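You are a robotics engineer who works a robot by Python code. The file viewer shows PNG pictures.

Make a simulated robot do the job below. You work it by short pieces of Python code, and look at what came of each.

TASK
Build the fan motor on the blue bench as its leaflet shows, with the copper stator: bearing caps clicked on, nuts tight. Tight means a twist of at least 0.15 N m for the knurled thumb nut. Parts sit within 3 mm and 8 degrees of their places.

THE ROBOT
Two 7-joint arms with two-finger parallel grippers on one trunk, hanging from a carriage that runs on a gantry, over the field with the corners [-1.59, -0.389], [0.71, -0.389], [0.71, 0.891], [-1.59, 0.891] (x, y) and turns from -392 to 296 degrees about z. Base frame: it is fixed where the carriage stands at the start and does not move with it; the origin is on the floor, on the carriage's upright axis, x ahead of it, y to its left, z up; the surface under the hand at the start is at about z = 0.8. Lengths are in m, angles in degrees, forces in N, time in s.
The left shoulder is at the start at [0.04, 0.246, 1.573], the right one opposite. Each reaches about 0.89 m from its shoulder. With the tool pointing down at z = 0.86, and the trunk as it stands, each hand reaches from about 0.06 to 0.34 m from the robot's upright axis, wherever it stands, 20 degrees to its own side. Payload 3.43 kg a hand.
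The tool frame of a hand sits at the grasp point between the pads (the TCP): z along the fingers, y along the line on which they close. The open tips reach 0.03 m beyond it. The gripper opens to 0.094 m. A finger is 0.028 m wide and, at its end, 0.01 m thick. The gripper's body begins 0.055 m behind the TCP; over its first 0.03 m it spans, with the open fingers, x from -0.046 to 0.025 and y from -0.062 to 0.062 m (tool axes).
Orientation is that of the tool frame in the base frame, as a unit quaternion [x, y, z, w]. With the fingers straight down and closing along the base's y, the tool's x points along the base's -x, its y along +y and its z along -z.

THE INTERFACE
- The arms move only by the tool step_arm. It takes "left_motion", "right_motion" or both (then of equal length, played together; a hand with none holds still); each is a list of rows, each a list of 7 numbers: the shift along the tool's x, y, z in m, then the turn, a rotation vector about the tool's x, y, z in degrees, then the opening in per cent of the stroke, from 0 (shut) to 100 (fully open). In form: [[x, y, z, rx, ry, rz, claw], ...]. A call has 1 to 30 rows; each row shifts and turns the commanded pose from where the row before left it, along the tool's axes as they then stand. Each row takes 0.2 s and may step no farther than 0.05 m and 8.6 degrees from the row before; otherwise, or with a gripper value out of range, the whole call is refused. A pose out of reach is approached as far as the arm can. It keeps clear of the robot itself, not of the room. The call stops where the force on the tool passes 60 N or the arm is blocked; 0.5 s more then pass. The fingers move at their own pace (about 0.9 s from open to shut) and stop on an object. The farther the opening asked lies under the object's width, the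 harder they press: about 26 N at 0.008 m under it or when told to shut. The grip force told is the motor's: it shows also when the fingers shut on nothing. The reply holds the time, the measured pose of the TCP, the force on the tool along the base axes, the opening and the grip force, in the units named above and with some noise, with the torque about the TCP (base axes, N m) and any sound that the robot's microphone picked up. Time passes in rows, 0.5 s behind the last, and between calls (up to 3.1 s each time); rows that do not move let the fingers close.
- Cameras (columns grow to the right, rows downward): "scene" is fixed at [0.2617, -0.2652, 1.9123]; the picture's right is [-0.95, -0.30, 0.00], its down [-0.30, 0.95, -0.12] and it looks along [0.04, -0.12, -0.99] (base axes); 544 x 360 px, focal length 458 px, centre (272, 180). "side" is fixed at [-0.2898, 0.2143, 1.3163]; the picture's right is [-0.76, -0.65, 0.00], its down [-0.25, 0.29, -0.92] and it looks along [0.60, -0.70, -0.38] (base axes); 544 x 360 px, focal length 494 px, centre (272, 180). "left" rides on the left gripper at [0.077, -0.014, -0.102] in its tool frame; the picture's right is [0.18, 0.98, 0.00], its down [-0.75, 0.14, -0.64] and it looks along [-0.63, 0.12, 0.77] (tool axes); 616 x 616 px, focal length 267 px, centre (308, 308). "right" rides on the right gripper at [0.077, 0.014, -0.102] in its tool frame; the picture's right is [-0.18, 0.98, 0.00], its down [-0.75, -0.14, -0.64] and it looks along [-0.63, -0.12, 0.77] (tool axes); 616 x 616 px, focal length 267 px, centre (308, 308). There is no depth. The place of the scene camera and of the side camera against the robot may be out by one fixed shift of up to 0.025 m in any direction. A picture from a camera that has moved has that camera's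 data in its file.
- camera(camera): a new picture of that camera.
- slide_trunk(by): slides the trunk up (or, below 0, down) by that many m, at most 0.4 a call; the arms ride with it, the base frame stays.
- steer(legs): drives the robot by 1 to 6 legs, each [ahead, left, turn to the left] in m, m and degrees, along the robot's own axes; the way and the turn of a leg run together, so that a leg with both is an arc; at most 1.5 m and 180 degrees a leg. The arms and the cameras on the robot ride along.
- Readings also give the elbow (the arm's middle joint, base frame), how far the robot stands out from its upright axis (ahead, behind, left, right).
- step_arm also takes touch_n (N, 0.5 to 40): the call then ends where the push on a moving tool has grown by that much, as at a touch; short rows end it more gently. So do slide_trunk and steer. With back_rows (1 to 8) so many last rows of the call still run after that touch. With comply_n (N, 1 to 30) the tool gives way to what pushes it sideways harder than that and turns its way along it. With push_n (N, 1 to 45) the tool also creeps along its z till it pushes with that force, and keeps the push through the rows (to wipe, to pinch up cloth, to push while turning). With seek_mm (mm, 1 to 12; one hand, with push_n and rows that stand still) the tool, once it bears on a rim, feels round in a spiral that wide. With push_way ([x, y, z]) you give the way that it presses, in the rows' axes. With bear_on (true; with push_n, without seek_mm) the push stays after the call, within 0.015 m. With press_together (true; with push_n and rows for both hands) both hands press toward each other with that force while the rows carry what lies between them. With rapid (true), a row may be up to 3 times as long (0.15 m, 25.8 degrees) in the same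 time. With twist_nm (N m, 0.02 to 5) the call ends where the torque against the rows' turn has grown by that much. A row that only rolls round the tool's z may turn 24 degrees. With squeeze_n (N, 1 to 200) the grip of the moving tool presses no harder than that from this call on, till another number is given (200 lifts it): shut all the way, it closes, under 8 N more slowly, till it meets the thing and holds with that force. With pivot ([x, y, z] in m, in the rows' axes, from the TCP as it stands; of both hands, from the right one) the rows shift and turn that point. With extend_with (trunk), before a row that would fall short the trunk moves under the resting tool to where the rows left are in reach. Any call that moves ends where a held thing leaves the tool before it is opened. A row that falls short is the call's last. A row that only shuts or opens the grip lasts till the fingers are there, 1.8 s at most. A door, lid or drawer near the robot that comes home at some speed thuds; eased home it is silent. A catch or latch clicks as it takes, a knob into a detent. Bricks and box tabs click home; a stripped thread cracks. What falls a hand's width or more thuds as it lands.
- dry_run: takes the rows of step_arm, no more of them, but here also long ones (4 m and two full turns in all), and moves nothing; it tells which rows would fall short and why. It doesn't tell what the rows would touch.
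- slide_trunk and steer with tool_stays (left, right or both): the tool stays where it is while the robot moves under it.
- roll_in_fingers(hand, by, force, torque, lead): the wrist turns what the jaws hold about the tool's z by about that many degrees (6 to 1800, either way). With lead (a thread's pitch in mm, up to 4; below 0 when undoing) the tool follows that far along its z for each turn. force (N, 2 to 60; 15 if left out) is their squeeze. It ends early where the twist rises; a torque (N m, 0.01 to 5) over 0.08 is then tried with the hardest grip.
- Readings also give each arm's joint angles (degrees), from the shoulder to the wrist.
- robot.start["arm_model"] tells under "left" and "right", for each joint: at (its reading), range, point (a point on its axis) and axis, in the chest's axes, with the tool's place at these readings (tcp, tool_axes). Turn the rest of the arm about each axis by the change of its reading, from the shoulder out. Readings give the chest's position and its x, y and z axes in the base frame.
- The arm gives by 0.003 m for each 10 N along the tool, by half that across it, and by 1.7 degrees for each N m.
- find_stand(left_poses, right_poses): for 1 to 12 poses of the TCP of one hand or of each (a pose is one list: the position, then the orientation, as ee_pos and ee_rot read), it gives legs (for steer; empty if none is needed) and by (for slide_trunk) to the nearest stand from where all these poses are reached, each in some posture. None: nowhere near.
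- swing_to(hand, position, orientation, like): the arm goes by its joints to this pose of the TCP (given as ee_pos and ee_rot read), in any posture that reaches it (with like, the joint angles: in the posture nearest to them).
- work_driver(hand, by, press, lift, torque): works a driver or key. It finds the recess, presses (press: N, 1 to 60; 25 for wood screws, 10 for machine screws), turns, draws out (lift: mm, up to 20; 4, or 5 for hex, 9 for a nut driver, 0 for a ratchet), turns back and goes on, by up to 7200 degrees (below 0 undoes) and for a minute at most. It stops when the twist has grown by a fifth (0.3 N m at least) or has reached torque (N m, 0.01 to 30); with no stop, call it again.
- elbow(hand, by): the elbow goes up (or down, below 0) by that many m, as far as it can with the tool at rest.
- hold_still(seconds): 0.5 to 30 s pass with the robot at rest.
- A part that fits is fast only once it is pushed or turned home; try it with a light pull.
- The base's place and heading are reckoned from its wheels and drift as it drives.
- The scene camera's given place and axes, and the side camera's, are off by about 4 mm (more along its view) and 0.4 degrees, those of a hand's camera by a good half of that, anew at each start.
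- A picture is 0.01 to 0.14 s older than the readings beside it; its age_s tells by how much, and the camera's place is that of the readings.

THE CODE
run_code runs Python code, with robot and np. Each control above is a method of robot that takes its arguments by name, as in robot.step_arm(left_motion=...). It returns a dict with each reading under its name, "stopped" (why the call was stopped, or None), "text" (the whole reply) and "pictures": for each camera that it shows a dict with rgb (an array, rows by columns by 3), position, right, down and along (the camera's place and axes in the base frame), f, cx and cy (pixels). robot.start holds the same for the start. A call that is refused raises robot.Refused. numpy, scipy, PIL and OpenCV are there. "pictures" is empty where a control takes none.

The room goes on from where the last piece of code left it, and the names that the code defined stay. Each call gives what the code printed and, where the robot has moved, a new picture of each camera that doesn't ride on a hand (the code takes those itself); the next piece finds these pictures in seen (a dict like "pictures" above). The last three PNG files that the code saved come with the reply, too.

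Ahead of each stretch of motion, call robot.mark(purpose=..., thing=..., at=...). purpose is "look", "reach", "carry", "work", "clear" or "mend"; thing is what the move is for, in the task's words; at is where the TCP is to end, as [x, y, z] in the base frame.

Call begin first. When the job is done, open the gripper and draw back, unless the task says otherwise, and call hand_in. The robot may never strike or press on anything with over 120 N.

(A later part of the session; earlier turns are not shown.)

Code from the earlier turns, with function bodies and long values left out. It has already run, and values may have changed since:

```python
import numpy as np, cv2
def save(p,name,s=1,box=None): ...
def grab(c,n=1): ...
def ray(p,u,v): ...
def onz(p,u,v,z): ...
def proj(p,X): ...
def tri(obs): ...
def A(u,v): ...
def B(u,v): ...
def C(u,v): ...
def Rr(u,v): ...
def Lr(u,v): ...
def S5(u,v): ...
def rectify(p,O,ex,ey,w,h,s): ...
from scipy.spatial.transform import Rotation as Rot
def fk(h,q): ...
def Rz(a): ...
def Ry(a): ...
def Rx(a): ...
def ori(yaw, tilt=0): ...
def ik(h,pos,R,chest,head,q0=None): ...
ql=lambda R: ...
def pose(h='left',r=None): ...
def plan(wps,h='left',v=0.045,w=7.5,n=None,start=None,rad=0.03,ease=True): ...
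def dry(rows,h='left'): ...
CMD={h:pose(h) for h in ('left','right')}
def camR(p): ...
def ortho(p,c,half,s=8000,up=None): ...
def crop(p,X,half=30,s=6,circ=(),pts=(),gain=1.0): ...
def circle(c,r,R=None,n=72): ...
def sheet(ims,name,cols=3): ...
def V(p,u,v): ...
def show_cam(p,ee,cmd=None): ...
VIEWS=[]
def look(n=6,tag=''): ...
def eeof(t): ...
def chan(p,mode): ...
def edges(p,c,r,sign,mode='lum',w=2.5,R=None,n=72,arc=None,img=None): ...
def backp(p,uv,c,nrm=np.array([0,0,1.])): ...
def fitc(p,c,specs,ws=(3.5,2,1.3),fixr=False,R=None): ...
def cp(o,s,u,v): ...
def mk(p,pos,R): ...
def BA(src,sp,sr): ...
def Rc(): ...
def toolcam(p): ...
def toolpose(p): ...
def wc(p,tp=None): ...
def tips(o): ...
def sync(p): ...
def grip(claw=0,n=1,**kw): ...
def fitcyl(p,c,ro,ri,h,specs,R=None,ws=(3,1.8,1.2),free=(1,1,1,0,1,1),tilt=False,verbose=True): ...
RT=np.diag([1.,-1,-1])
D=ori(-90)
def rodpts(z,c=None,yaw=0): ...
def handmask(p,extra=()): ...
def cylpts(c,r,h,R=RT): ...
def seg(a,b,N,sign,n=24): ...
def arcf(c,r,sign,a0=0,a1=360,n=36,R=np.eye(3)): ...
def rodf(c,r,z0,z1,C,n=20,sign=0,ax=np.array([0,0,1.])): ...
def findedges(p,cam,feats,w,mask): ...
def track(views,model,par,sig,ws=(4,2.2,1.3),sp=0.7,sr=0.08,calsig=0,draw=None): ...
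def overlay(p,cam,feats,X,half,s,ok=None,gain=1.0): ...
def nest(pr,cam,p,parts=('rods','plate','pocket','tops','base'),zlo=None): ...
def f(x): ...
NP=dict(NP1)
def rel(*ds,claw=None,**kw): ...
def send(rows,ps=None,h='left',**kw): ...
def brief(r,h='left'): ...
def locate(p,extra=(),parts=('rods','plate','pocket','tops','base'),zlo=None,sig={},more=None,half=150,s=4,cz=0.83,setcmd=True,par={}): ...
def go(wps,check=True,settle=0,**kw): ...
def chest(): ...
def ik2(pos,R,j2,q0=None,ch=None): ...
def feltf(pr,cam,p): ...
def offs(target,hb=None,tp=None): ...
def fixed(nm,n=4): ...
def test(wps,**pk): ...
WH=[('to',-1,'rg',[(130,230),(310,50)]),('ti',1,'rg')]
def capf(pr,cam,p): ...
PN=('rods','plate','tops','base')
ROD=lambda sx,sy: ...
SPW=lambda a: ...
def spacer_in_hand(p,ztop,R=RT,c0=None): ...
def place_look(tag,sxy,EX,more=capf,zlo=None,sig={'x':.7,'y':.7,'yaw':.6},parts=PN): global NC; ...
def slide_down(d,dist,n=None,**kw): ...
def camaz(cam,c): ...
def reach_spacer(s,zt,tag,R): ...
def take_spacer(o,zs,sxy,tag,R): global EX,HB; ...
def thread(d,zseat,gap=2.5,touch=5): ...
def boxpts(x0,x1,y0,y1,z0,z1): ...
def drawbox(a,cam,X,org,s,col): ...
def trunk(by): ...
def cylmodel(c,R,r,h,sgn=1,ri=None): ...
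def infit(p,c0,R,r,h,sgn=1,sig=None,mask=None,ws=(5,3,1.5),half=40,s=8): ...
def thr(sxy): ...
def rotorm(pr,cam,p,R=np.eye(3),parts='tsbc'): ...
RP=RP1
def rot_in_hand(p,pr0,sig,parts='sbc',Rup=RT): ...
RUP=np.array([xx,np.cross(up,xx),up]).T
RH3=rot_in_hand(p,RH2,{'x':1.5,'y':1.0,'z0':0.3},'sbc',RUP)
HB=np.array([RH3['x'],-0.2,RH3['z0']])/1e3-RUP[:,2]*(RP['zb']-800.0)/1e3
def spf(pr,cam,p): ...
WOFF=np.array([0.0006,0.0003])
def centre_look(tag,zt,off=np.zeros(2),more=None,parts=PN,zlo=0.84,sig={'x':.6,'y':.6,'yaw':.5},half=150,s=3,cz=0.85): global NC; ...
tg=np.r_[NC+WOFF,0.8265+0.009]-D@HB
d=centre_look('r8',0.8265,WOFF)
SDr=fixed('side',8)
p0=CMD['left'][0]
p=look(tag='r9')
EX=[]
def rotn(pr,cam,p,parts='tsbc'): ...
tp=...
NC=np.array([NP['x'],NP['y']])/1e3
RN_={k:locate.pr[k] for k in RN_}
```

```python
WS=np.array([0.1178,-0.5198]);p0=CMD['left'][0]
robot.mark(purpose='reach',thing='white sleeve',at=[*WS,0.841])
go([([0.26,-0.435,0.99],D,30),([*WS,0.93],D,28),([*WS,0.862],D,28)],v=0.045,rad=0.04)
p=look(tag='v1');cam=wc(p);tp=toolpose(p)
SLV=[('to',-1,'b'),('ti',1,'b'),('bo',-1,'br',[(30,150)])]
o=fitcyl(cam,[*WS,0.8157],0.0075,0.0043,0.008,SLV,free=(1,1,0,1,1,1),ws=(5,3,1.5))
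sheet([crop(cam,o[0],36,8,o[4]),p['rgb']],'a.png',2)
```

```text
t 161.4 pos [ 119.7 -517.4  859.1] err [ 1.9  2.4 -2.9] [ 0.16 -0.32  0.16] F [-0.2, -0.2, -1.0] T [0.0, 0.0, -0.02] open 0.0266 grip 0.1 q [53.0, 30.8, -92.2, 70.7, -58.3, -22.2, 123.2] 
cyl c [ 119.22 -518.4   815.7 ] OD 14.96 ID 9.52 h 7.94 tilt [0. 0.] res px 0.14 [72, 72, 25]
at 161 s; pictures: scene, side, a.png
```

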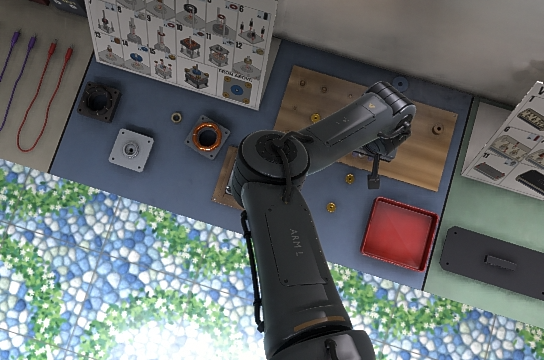

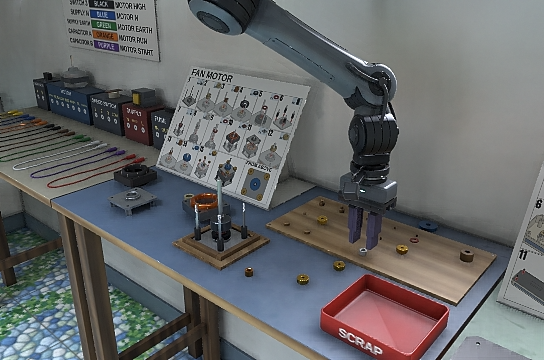

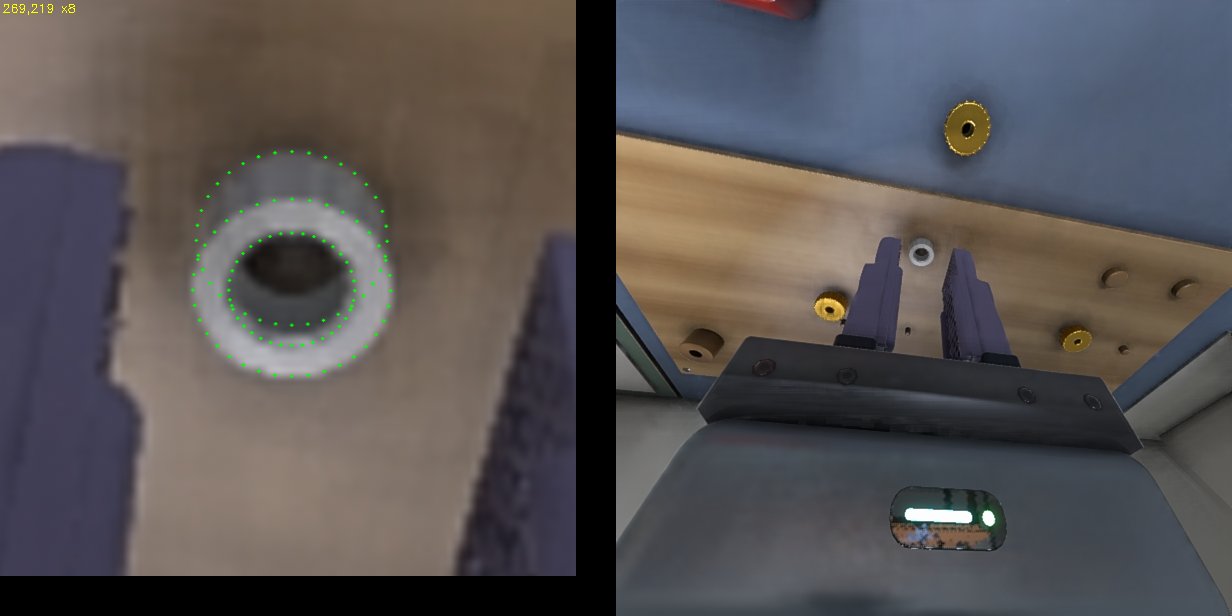

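```python
def blend(tp,g=0.65): CMD['left']=(g*tp[0]+(1-g)*CMD['left'][0],CMD['left'][1])
blend(tp)
go([([o[0][0],o[0][1],0.8397],D,26)],v=0.007,touch_n=4)
p=look(tag='v2');tp=toolpose(p);print(np.round(tp[0]*1e3,1))
SLT=[('to',-1,'b'),('ti',1,'b'),('bo',-1,'br',[(300,60)])]
o2=fitcyl(toolcam(p),[0,0,tp[0][2]-0.8157],0.00748,0.00476,0.008,SLT,RT,free=(1,1,0,1,1,1),ws=(5,3,1.5));im1=crop(toolcam(p),o2[0],36,8,o2[4])
assert o2[0][2]<0.027
grip(0,squeeze_n=10)
p=look(tag='v3')
SLH=[('to',-1,'b',[(130,230)]),('ti',1,'b',[(310,50),(130,230)]),('bo',-1,'br',[(300,60)])]
o3=fitcyl(toolcam(p),[o2[0][0],0,o2[0][2]],o2[1],o2[2],0.008,SLH,RT,free=(1,1,0,0,0,1))
sheet([im1,crop(toolcam(p),o3[0],36,8,o3[4])],'a.png',2)
```

```text
t 162.8 pos [ 117.1 -518.9  838.4] err [-2.1 -0.5 -1.3] [ 0.24 -0.41 -0.  ] F [0.0, 0.4, 0.2] T [0.0, 0.02, 0.01] open 0.0249 grip 0.1 q [51.5, 28.4, -92.8, 65.7, -55.7, -21.3, 120.4] 
[ 118.2 -518.9  839.3]
cyl c [-0.81  0.61 23.6 ] OD 15.04 ID 10.06 h 8.21 tilt [0. 0.] res px 0.15 [70, 69, 25]
t 164.0 pos [ 119.4 -519.1  838.9] err [ 0.2 -0.7 -0.8] [ 0.08  0.08 -0.  ] F [-0.4, 0.1, 0.5] T [-0.02, 0.01, 0.03] open 0.0145 grip 9.9 q [51.4, 28.9, -92.7, 66.1, -55.3, -21.1, 120.1] 
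cyl c [-1.34 -0.12 23.6 ] OD 15.04 ID 10.06 h 8.41 tilt [0. 0.] res px 0.16 [14, 38, 22]
at 164 s; pictures: scene, side, a.png
```

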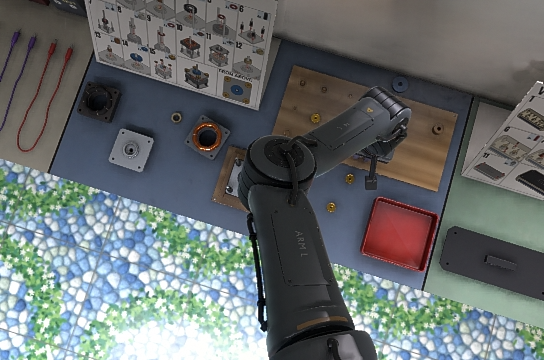

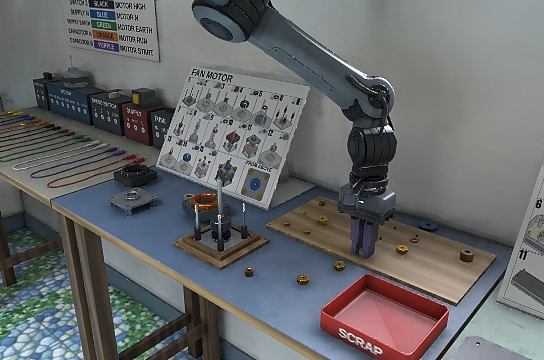

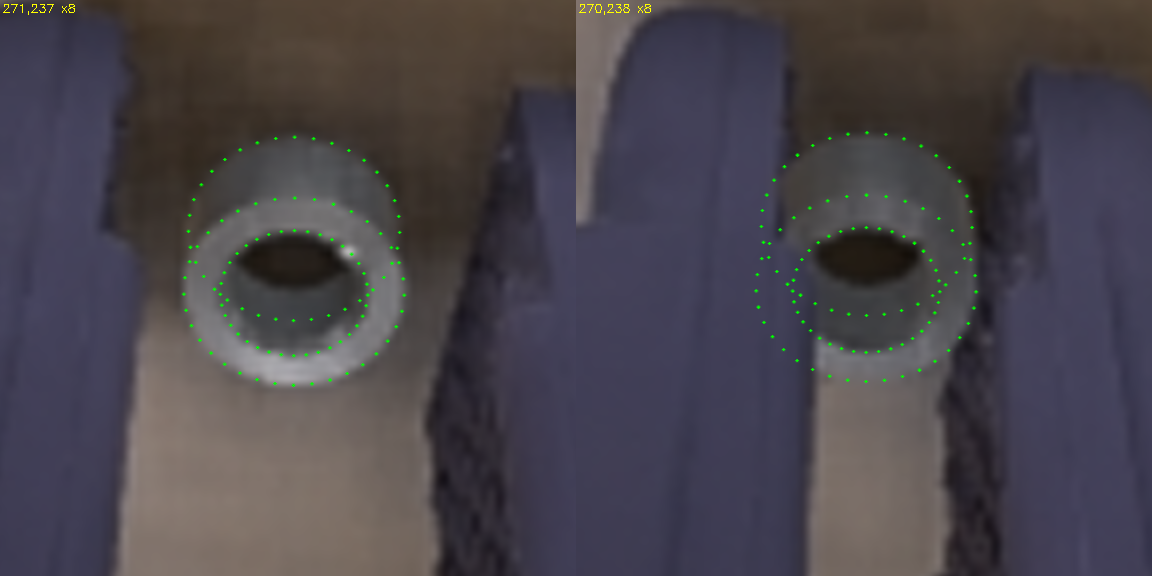

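```python
def shaftf(pr,cam,p,body=True,zlo=None):
    """shaft given by its foot (rx,ry at z=857) and its top (tx,ty,tz)"""
    b=np.array([pr['rx'],pr['ry'],857.0])/1e3;t=np.array([pr['tx'],pr['ty'],pr['tz']])/1e3;ax=(t-b)/np.linalg.norm(t-b)
    a=camaz(cam,t);nn=np.array([-np.sin(np.radians(a)),np.cos(np.radians(a)),0]);z0=((zlo or 0.875)-0.857)
    fe=[seg(b+ax*z0+s*nn*0.0039,t-ax*0.005+s*nn*0.0039,s*nn,0,30) for s in (1,-1)]
    fe+=[arcf(t-ax*0.0015,0.0039,0,a+110,a+250,12)]
    if body: fe+=[arcf(b-ax*0.0195,0.020,0,a-80,a+80,20),arcf(b+ax*0.0075,0.0062,-1,a-110,a+110,12)]
    return fe
SH={'rx':360.45,'ry':-375.5,'tx':360.4,'ty':-375.9,'tz':940.3}
keep=CMD['left'];r9=[q for q in VIEWS if q['tag']=='r9'][0]
locate(r9,[],parts=PN,more=shaftf,par=SH,sig={'rx':1,'ry':1,'tx':1,'ty':1.5,'tz':.4},zlo=0.84,half=100,s=5,cz=0.87,setcmd=False)
SH={k:locate.pr[k] for k in SH};im0=locate.im[300:850,250:750]
HB=np.array([o3[0][0],-0.00015,0.0316]);EX=[cylpts(o3[0],0.008,0.009)]
blend(toolpose(VIEWS[-1]));p0=CMD['left'][0]
robot.mark(purpose='carry',thing='white sleeve',at=[*map(float,NC),0.90])
tg=np.array([SH['tx'],SH['ty'],SH['tz']+9])/1e3-D@HB
go([([p0[0]+0.02,p0[1]+0.01,0.93],D),([0.27,-0.43,0.997],D),([tg[0],tg[1],0.997],D),(tg,D)],v=0.045,rad=0.04)
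def shaft_look(tag,sig={'tx':.7,'ty':.3,'rx':.3,'ry':.3},parts=PN,body=True,zlo=None,more=None,rzlo=0.84,ri=0.0043):
    p=look(tag=tag);m=lambda pr,cam,q:shaftf(pr,cam,q,body,zlo)+(more(pr,cam,q) if more else [])
    cam,tp=locate(p,EX,parts=parts,more=m,par=SH,sig=sig,zlo=rzlo,half=110,s=3,cz=0.89)
    SH.update({k:locate.pr[k] for k in sig if k in SH});NP.update({k:locate.pr[k] for k in sig if k in NP});T_=np.array([SH['tx'],SH['ty'],SH['tz']])/1e3
    d=offs(T_);sheet([locate.im,crop(cam,T_,36,9,[(T_-[0,0,0.0015],0.004),(tp[0]+tp[1]@HB,ri)],gain=1.4)],'a.png',2);return d
d=shaft_look('v4')
sheet([im0],'b.png',1)
```

```text
{'rx': (np.float64(360.29), np.float64(0.21)), 'ry': (np.float64(-375.12), np.float64(0.26)), 'tx': (np.float64(361.02), np.float64(0.21)), 'ty': (np.float64(-376.8), np.float64(0.37)), 'tz': (np.float64(940.42), np.float64(0.39))}
  r9 corr [-0.62 -0.37  0.38 -0.01 -0.01  0.01] sd [0.16 0.18 0.34] n 344
TCP [ 360.72 -375.06  989.37] vs cmd [241.49 143.34 149.67] [-0.04 -0.07 -0.1 ]
t 166.7 pos [ 358.2 -377.4  981.4] err [-3.  -1.9  0.4] [ 0.08  0.24 -0.  ] F [0.3, -0.3, -0.9] T [-0.06, -0.02, 0.01] open 0.0145 grip 9.8 q [52.3, 80.5, -89.1, 107.5, -56.4, -15.7, 110.9] 
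{'tx': (np.float64(361.04), np.float64(0.26)), 'ty': (np.float64(-376.72), np.float64(0.29)), 'rx': (np.float64(360.34), np.float64(0.18)), 'ry': (np.float64(-375.2), np.float64(0.19))}
  v4 corr [-1.15  0.27 -0.07  0.   -0.01 -0.01] sd [0.16 0.17 0.33] n 324
TCP [ 358.18 -376.7   981.02] vs cmd [-3.   -1.23  0.  ] [ 0.12  0.19 -0.01]
to go [ 3.12  1.25 -9.  ]
at 167 s; pictures: scene, side, a.png, b.png
```

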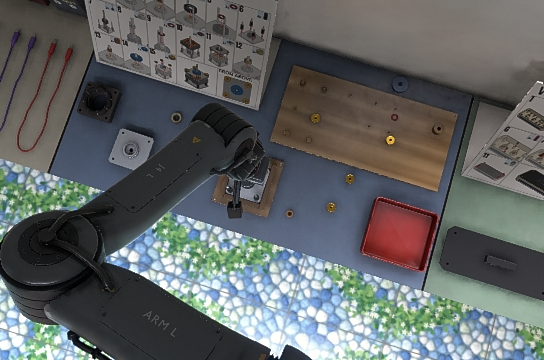

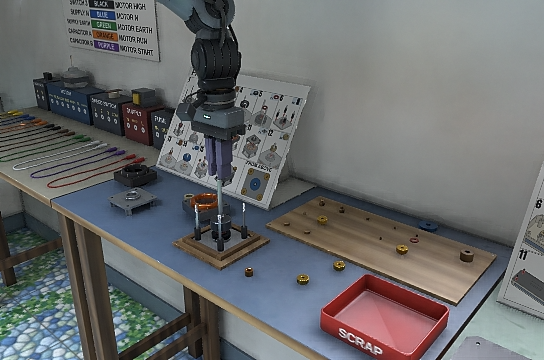

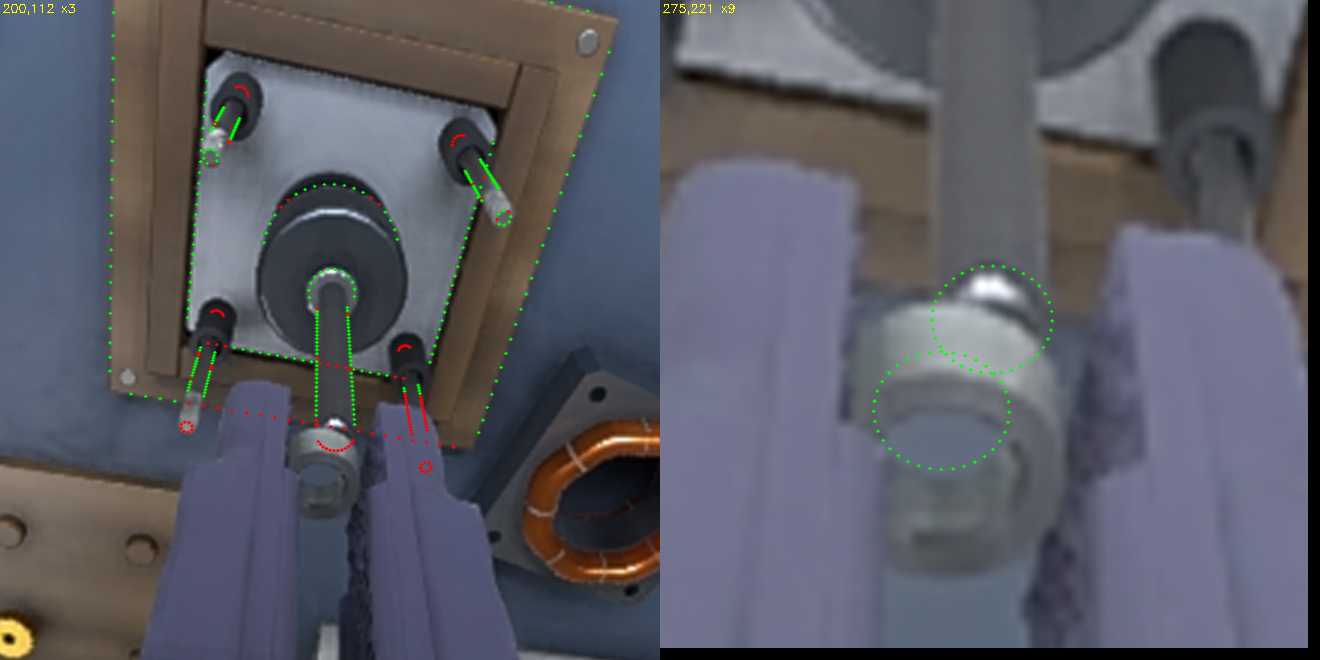

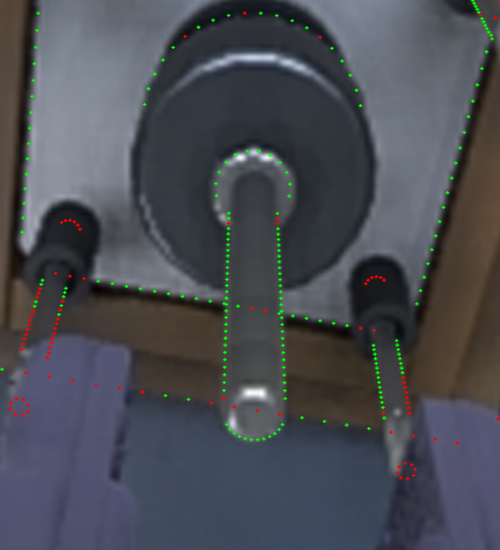

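```python
def closein(d,gap=2.5,g=0.8): return rel((d[0]*g*0.62,d[1]*g*0.62,(d[2]+gap)*0.55),(d[0]*g*0.38,d[1]*g*0.38,(d[2]+gap)*0.45))
closein(d);d=shaft_look('v5')
```

```text
t 167.5 pos [ 360.4 -374.3  975.3] err [-0.3  1.4  0.8] [ 0.08  0.08 -0.  ] F [-0.6, 0.1, -0.3] T [0.01, -0.02, -0.04] open 0.0145 grip 10.7 q [51.7, 80.2, -89.3, 106.6, -55.5, -15.7, 110.2] 
{'tx': (np.float64(361.05), np.float64(0.29)), 'ty': (np.float64(-376.64), np.float64(0.29)), 'rx': (np.float64(360.4), np.float64(0.17)), 'ry': (np.float64(-375.22), np.float64(0.18))}
  v5 corr [-0.37 -0.67  0.29  0.01 -0.02 -0.01] sd [0.15 0.16 0.32] n 292
TCP [ 360.63 -375.55  975.45] vs cmd [-0.04  0.14  0.92] [0.13 0.12 0.04]
to go [ 0.64  0.17 -3.42]
at 167 s; pictures: scene, side, a.png
```

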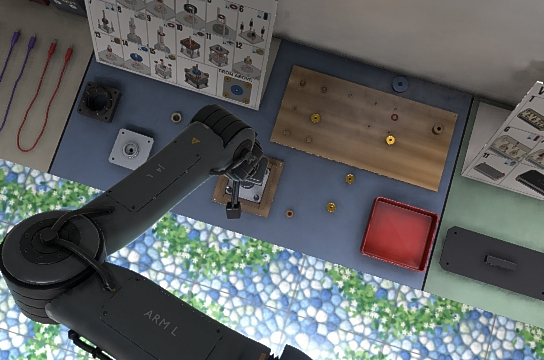

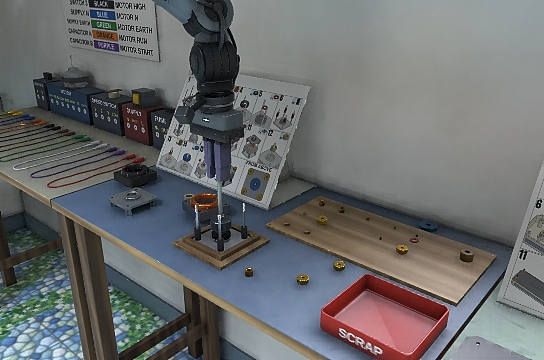

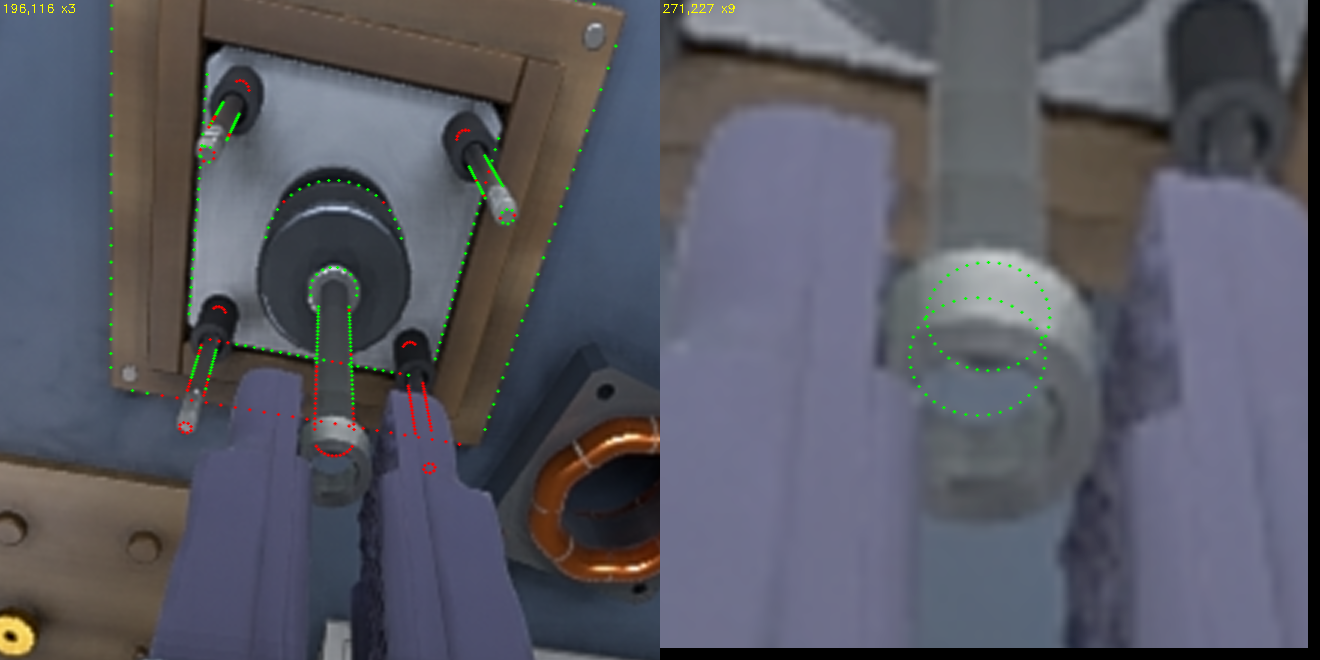

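```python
def thread_shaft(d,zseat,gap=3.0,touch=4,foot=None):
    cb=(CMD['left'][0]+CMD['left'][1]@HB)[2]*1e3;dist=cb-zseat-gap
    ds=[(d[0]*0.9,d[1]*0.9,-0.8),(0,0,-1.7),(0,0,-2),(0,0,-2.5),(0,0,-3)];rest=dist-10;n=int(np.ceil(rest/5))
    fx,fy=foot if foot is not None else (SH['rx']-SH['tx'],SH['ry']-SH['ty'])
    ds+=[(fx/n,fy/n,-rest/n)]*n
    return rel(*ds,touch_n=touch)
r=thread_shaft(d,864.5)
if not r['stopped']:
    robot.mark(purpose='clear',thing='white sleeve',at=[*map(float,NC),0.99]);grip(30)
p=look(tag='v6');cam,tp=locate(p,[cylpts([0,0,0.03],0.021,0.03)],parts=PN,zlo=0.84)
sheet([crop(cam,[*NC,0.87],50,7,[([SH['rx']/1e3,SH['ry']/1e3,z],0.0075) for z in (0.8645,0.8725)],gain=1.3)],'a.png',1)
```

```text
t 171.8 pos [ 362.4 -373.5  898.8] err [ 1.9  0.5 -0.3] [ 0.08  0.24 -0.  ] F [-0.4, -1.3, -0.2] T [-0.02, -0.01, -0.01] open 0.0145 grip 10.0 q [47.1, 72.5, -94.6, 95.2, -44.7, -15.4, 105.6] 
t 172.6 pos [ 362.8 -373.1  898.6] err [ 2.3  0.9 -0.5] [ 0.08  0.24 -0.  ] F [0.0, -0.2, 0.3] T [0.0, 0.02, -0.01] open 0.0284 grip 0.1 q [47.0, 72.5, -94.6, 95.2, -44.7, -15.3, 105.5] 
  v6 corr [ 0.3  -0.71  1.07 -0.01 -0.01 -0.01] sd [0.08 0.1  0.24] n 163
TCP [ 363.56 -373.97  899.65] vs cmd [3.01 0.01 0.55] [0.11 0.22 0.03]
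at 173 s; pictures: scene, side, a.png
```

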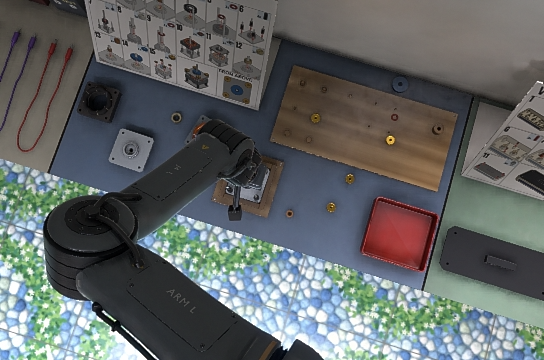

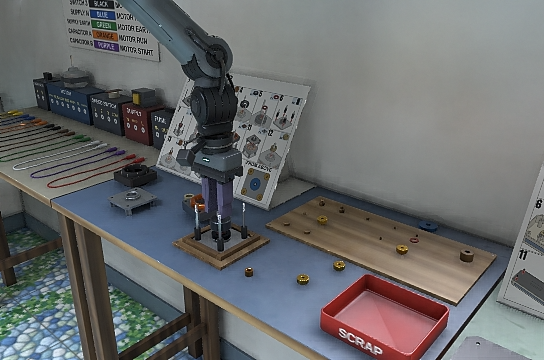

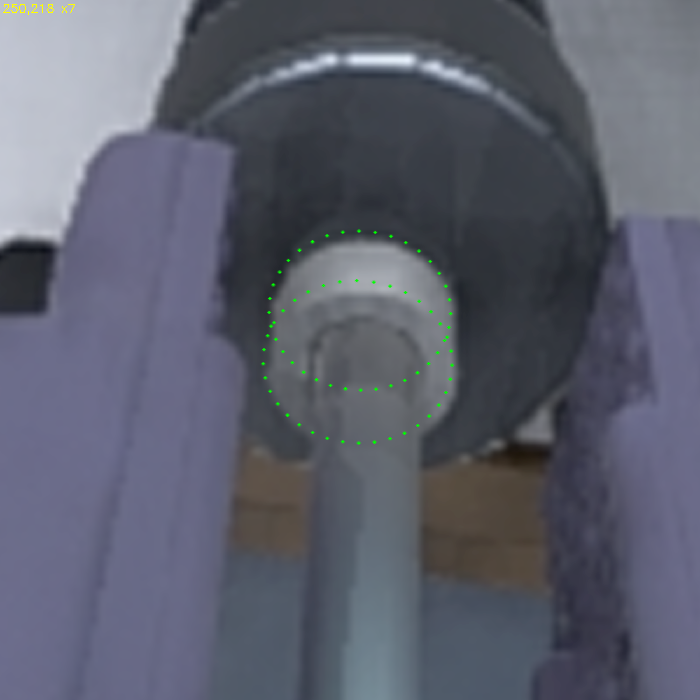

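```python
WB=np.array([0.0655,-0.6315]);p0=CMD['left'][0];p0=CMD['left'][0]-np.array([0.0015,0,0]);CMD['left']=(p0,CMD['left'][1])
wps=[([NC[0]+0.001,NC[1],0.995],D,30),([0.25,-0.47,0.985],D,30),([*WB,0.92],D,28),([*WB,0.853],D,28)]
if test(wps+[([*WB,0.835],D,28)],v=0.045,rad=0.02):
    robot.mark(purpose='reach',thing='red washer',at=[*WB,0.838])
    go(wps,v=0.045,rad=0.02)
    p=look(tag='x1');cam=wc(p);tp=toolpose(p)
    o=fitcyl(cam,[*WB,0.8092],0.009,0.0043,0.0015,[('to',-1,'rg'),('ti',1,'rg')],free=(1,1,0,1,1,0),ws=(5,3,1.5))
    sheet([crop(cam,o[0],44,7,o[4]),p['rgb']],'a.png',2)
```

```text
15 every row is in reach
t 176.7 pos [  66.6 -631.1  850.7] err [ 1.1  0.4 -2.3] [ 0.24 -0.24  0.08] F [-0.8, 0.5, 0.3] T [0.01, -0.01, -0.03] open 0.0265 grip 0.0 q [59.7, -4.3, -121.5, 14.5, -52.2, 16.2, 121.8] 
cyl c [  66.82 -631.35  809.2 ] OD 17.91 ID 8.86 h 1.5 tilt [0. 0.] res px 0.17 [72, 72]
at 177 s; pictures: scene, side, a.png
```

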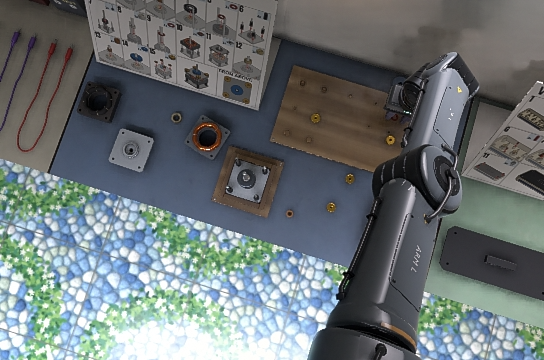

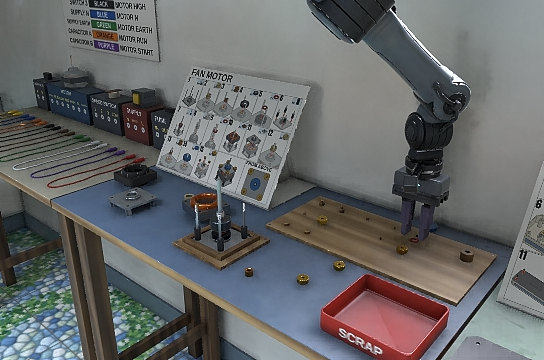

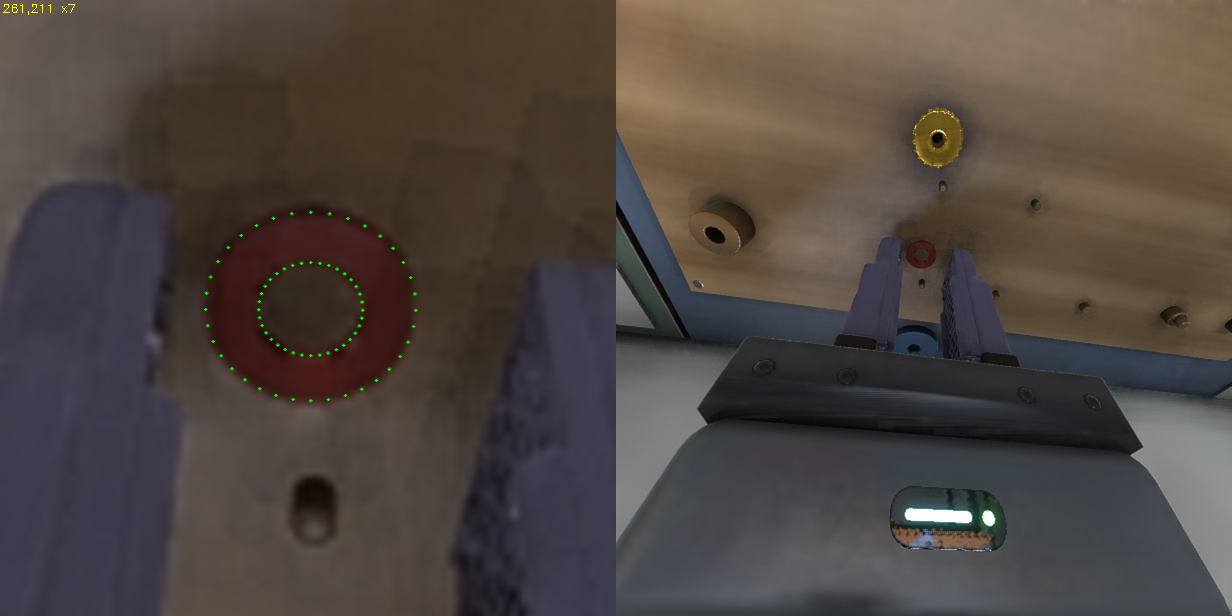

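```python
d=(o[0]-tp[0])*1e3;CMD['left']=(tp[0],CMD['left'][1])
r=rel((d[0]+0.3,d[1],-4),(0,0,-4),(0,0,-2),(0,0,-1.5),(0,0,-1),(0,0,-1),(0,0,-1),(0,0,-1),(0,0,-1),(0,0,-1),touch_n=3)
p=look(tag='x2');tp=toolpose(p);print(np.round(tp[0]*1e3,1),np.round(np.degrees(Rot.from_matrix(tp[1]@D.T).as_rotvec()),2))
WG=[('to',-1,'rg'),('ti',1,'rg')]
o=fitcyl(toolcam(p),[0,0,0.029],0.009,0.0043,0.0015,WG,RT,free=(1,1,0,1,1,0),ws=(5,3,1.5));im1=crop(toolcam(p),o[0],40,8,o[4],gain=1.4)
assert r['stopped'] and abs(o[0][1])<0.003
grip(0,squeeze_n=10)
p=look(tag='x3')
o=fitcyl(toolcam(p),[o[0][0],0,0.029],0.009,0.0043,0.0015,WH,RT,free=(1,1,0,1,1,0))
sheet([im1,crop(toolcam(p),o[0],40,8,o[4],gain=1.4)],'a.png',2)
```

```text
t 178.7 pos [  65.9 -630.6  838.1] err [0. 0. 0.] [ 0.24 -0.24  0.08] F [-0.1, 0.4, 1.3] T [-0.05, -0.02, -0.01] open 0.0265 grip 0.0 q [59.0, -6.4, -139.7, 14.5, -42.9, 28.0, 136.4] STOP
   > stopped in row 8 (left hand): the force on the tool changed by as much as was asked; the commanded pose now lies on the row's line, as far along as the tool got
[  66.5 -630.9  838.5] [ 0.24 -0.19  0.06]
cyl c [-0.45  0.9  29.  ] OD 18.07 ID 8.77 h 1.5 tilt [0. 0.] res px 0.21 [72, 72]
t 179.9 pos [  64.8 -631.2  838.4] err [-1.1 -0.6  0.3] [ 0.24 -0.08  0.08] F [0.5, 0.5, 0.4] T [-0.01, -0.02, 0.03] open 0.016 grip 10.4 q [58.9, -6.7, -141.3, 14.1, -42.0, 29.2, 137.6] 
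cyl c [-0.91 -0.06 29.  ] OD 18.25 ID 8.22 h 1.5 tilt [0. 0.] res px 0.27 [37, 72]
at 180 s; pictures: scene, side, a.png
```

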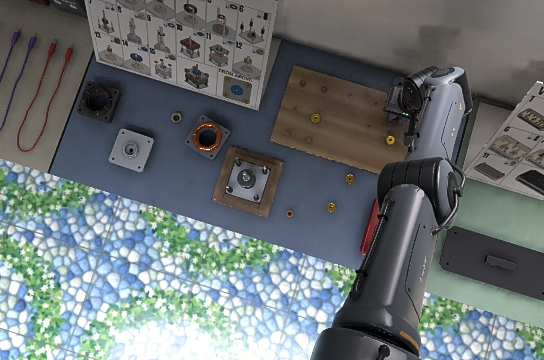

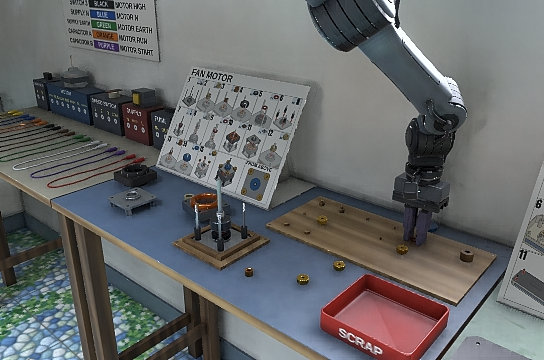

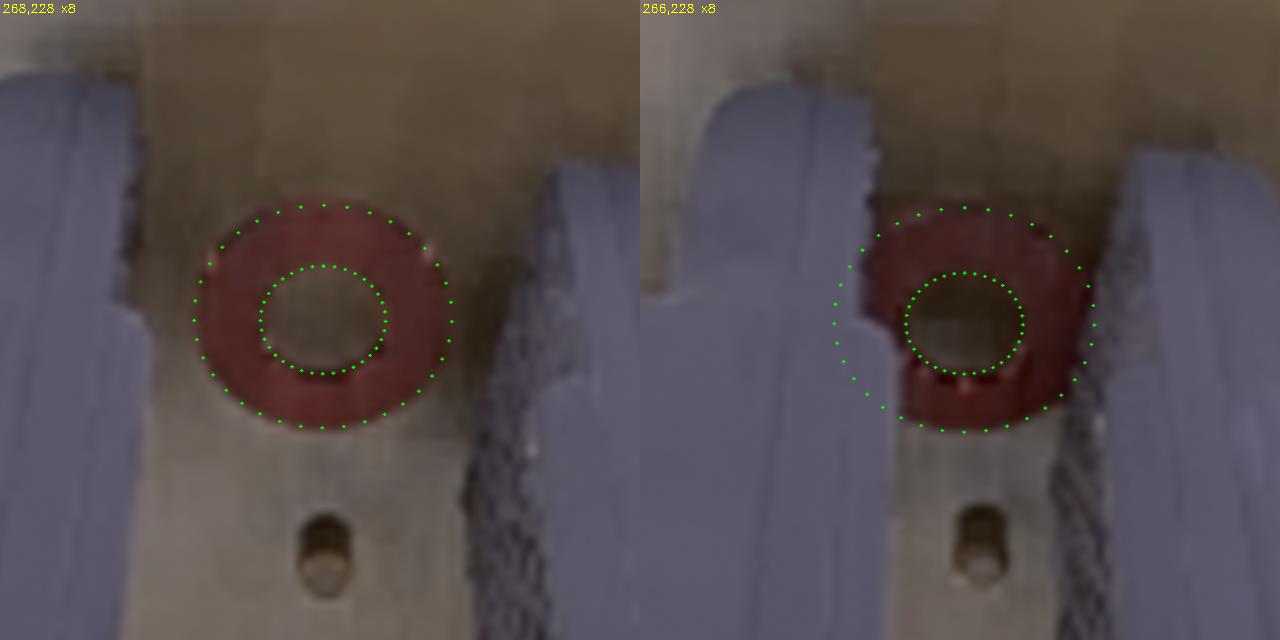

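```python
HB=np.array([-0.9,-0.1,30.0])/1e3;EX=[cylpts([-0.0009,0,0.028],0.0095,0.002)]
CMD['left']=(toolpose(p)[0],CMD['left'][1]);p0=CMD['left'][0]
robot.mark(purpose='carry',thing='red washer',at=[*map(float,NC),0.905])
tg=np.array([SH['tx'],SH['ty'],SH['tz']+16])/1e3-D@HB
go([(p0+[0,0.002,0.03],D),([0.10,-0.59,0.93],D),([0.27,-0.44,0.998],D),([tg[0],tg[1],0.998],D),(tg,D)],v=0.04,rad=0.04)
d=shaft_look('x4',sig={'x':.6,'y':.6,'yaw':.5,'tx':1.5,'ty':1.5,'rx':.7,'ry':.7},zlo=0.88)
o=fitcyl(toolcam(VIEWS[-1]),[-0.0009,0,0.029],0.009,0.0043,0.0015,WH,RT,free=(1,1,0,1,1,0))
```

```text
t 183.3 pos [ 361.3 -373.3  988.6] err [0.1 2.4 2.2] [ 0.24 -0.08  0.08] F [-0.3, 0.0, 1.0] T [0.01, -0.03, -0.01] open 0.0161 grip 10.2 q [68.5, 80.9, -107.0, 108.4, -54.3, -14.5, 112.2] 
{'x': (np.float64(360.44), np.float64(0.16)), 'y': (np.float64(-375.82), np.float64(0.19)), 'yaw': (np.float64(-0.34), np.float64(0.19)), 'tx': (np.float64(361.59), np.float64(0.35)), 'ty': (np.float64(-376.21), np.float64(1.16)), 'rx': (np.float64(360.73), np.float64(0.24)), 'ry': (np.float64(-374.47), np.float64(0.31))}
  x4 corr [-0.22 -0.19 -0.26  0.01 -0.02 -0.01] sd [0.23 0.22 0.34] n 306
TCP [ 361.63 -373.69  988.22] vs cmd [0.48 2.06 1.8 ] [ 0.26 -0.12  0.05]
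to go [-1.00e-02 -1.76e+00 -1.78e+01]
cyl c [-0.41 -0.08 29.  ] OD 18.63 ID 8.33 h 1.5 tilt [0. 0.] res px 0.21 [37, 72]
at 183 s; pictures: scene, side, a.png
```

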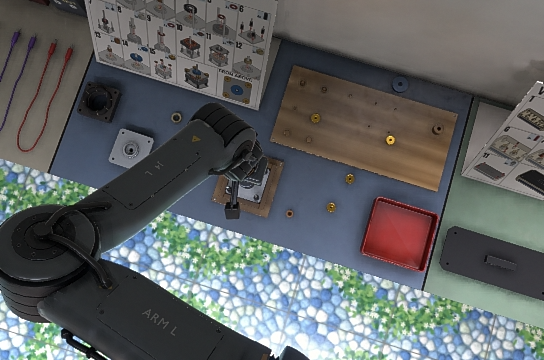

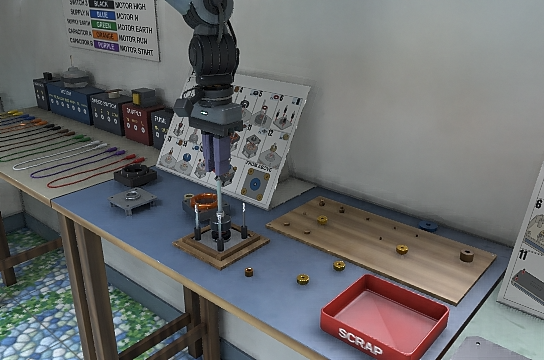

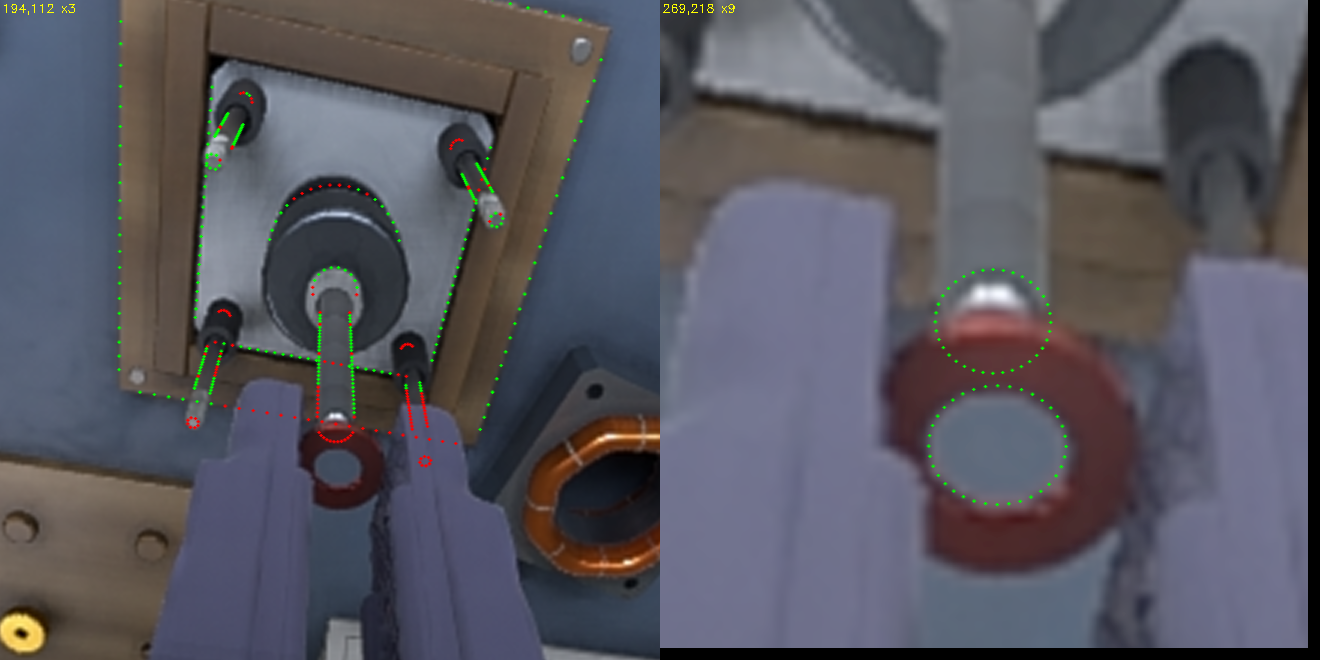

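```python
HB[0]=-0.0006;SH['ty']=-376.6
d=offs(np.array([SH['tx'],SH['ty'],SH['tz']])/1e3)
closein(d,3.0,0.7);d=shaft_look('x5',zlo=0.88)
```

```text
to go [ -0.    -2.45 -17.8 ]
t 184.1 pos [ 361.  -377.1  972.9] err [-0.6 -1.7 -0.5] [ 0.24 -0.08 -0.  ] F [0.0, 0.1, 0.3] T [0.01, 0.01, -0.04] open 0.0161 grip 9.9 q [66.9, 78.8, -107.5, 106.0, -52.1, -14.5, 111.7] 
{'tx': (np.float64(361.63), np.float64(0.28)), 'ty': (np.float64(-376.59), np.float64(0.3)), 'rx': (np.float64(360.77), np.float64(0.17)), 'ry': (np.float64(-374.34), np.float64(0.21))}
  x5 corr [-0.69 -0.45 -0.31 -0.01 -0.   -0.01] sd [0.15 0.17 0.31] n 295
TCP [ 360.5  -377.58  973.  ] vs cmd [-1.13 -2.17 -0.42] [ 0.26 -0.09 -0.03]
to go [ 1.18  1.45 -2.58]
at 184 s; pictures: scene, side, a.png
```

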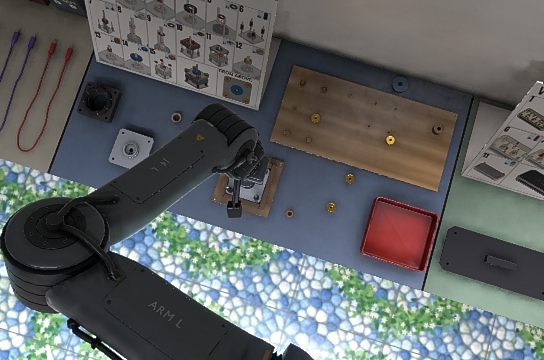

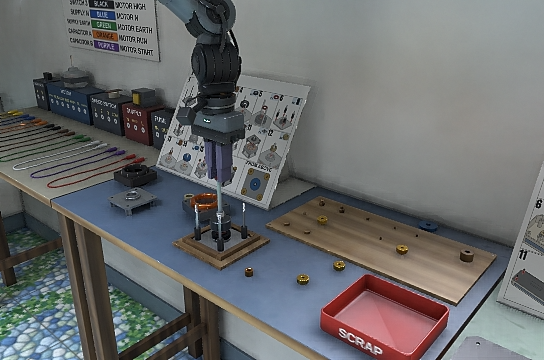

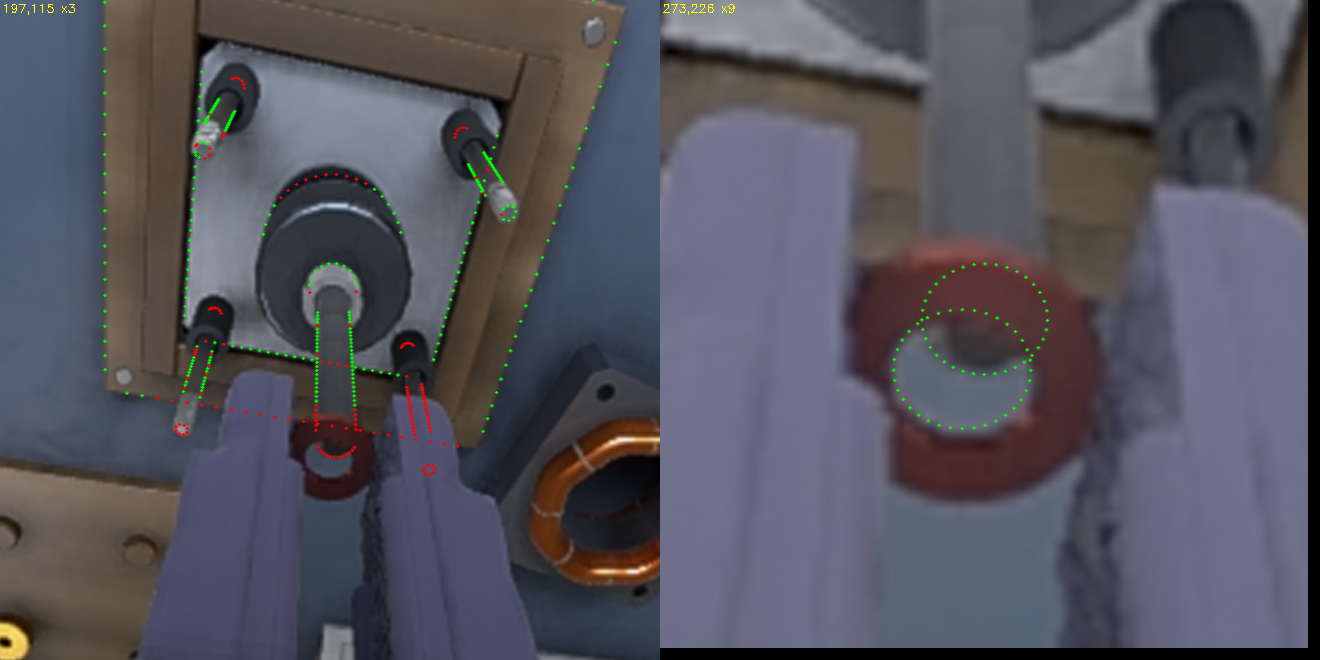

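```python
HB[0]=-0.001;SH['ty']=-376.15
r=rel((0.7,1.3,-0.3),(0.3,0.6,-0.8),(0,0,-1.5),(0,0,-2),(0,0,-2),(0,0,-3),touch_n=3)
d=shaft_look('x6',zlo=0.88)
```

```text
t 185.6 pos [ 361.5 -375.   962.9] err [-0.   0.7 -0.5] [ 0.24 -0.08  0.08] F [0.3, -0.1, -1.2] T [-0.01, -0.04, 0.02] open 0.0161 grip 10.0 q [65.7, 78.1, -107.8, 104.6, -50.5, -14.5, 111.0] 
{'tx': (np.float64(361.96), np.float64(0.33)), 'ty': (np.float64(-376.12), np.float64(0.3)), 'rx': (np.float64(360.87), np.float64(0.17)), 'ry': (np.float64(-374.35), np.float64(0.21))}
  x6 corr [ 0.34 -0.16  0.21 -0.   -0.03 -0.01] sd [0.14 0.15 0.32] n 254
TCP [ 362.23 -375.93  963.05] vs cmd [ 0.73 -0.26 -0.35] [ 0.24 -0.09  0.07]
to go [-0.21  0.68  7.37]
at 186 s; pictures: scene, side, a.png
```

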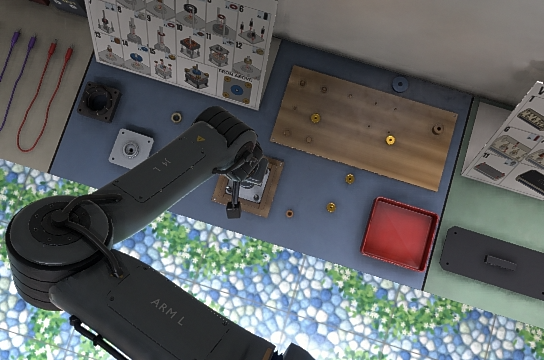

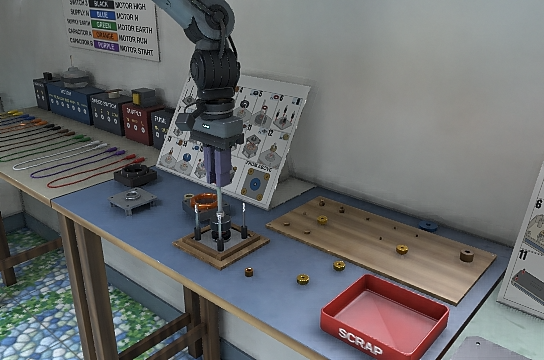

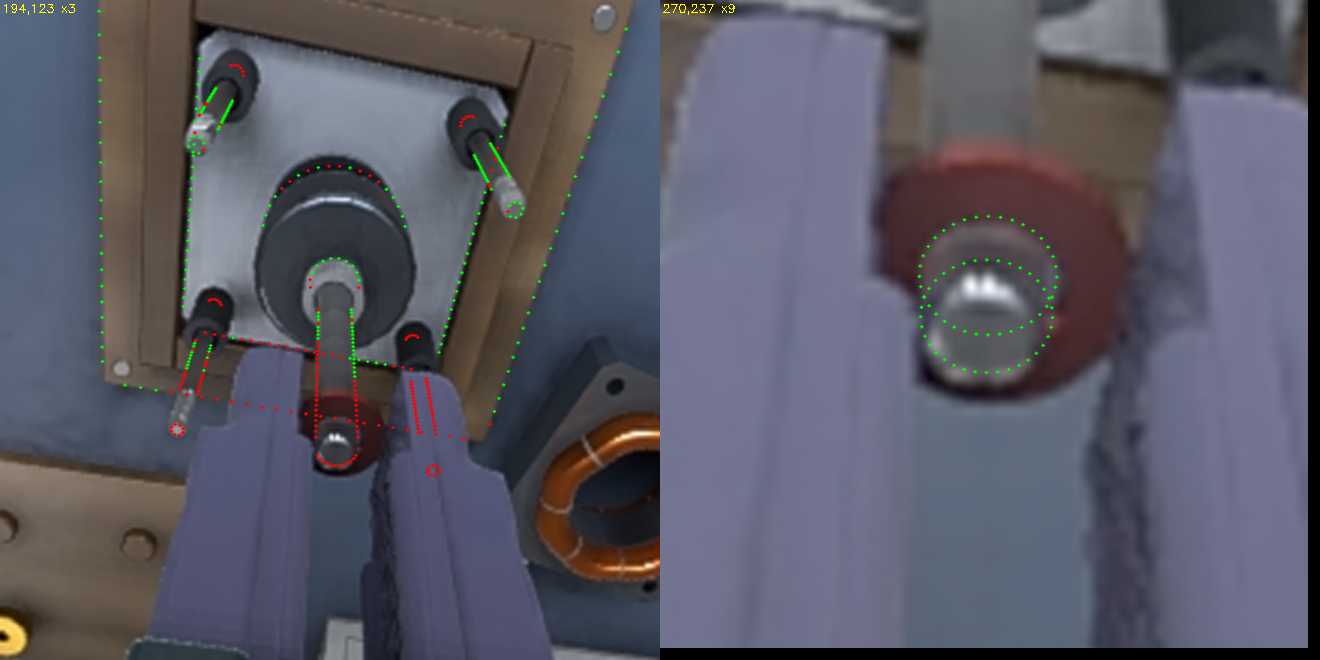

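```python
import inspect
robot.mark(purpose='carry',thing='red washer',at=[0.3613,-0.375,0.906])
n=11
r=rel(*([(-0.1,0.15,-3)]+[(-0.08,0.08,-54/n)]*n),touch_n=4)
p=look(tag='washB down')
cam,tp=locate(p,EX,parts=PN,half=110,s=3,cz=0.87,zlo=0.84)
cb=tp[0]+tp[1]@HB
print(cb)
sheet([locate.im,crop(cam,cb,40,8,[(cb,0.008)],gain=1.4)],'a.png',2)
```

```text
t 188.4 pos [ 359.2 -374.6  904.7] err [-2.   0.3 -1.4] [ 0.24 -0.08 -0.  ] F [0.3, 0.2, -0.9] T [-0.01, -0.02, 0.01] open 0.0161 grip 10.1 q [62.8, 71.5, -113.8, 97.0, -41.3, -13.8, 110.1] 
  washB down corr [-0.67 -0.2   0.02 -0.    0.02 -0.  ] sd [0.09 0.11 0.24] n 174
TCP [ 359.47 -374.64  905.44] vs cmd [-1.77  0.26 -0.62] [ 0.24 -0.14 -0.02]
[ 0.35944292 -0.37551711  0.87543464]
at 188 s; pictures: scene, side, a.png
```

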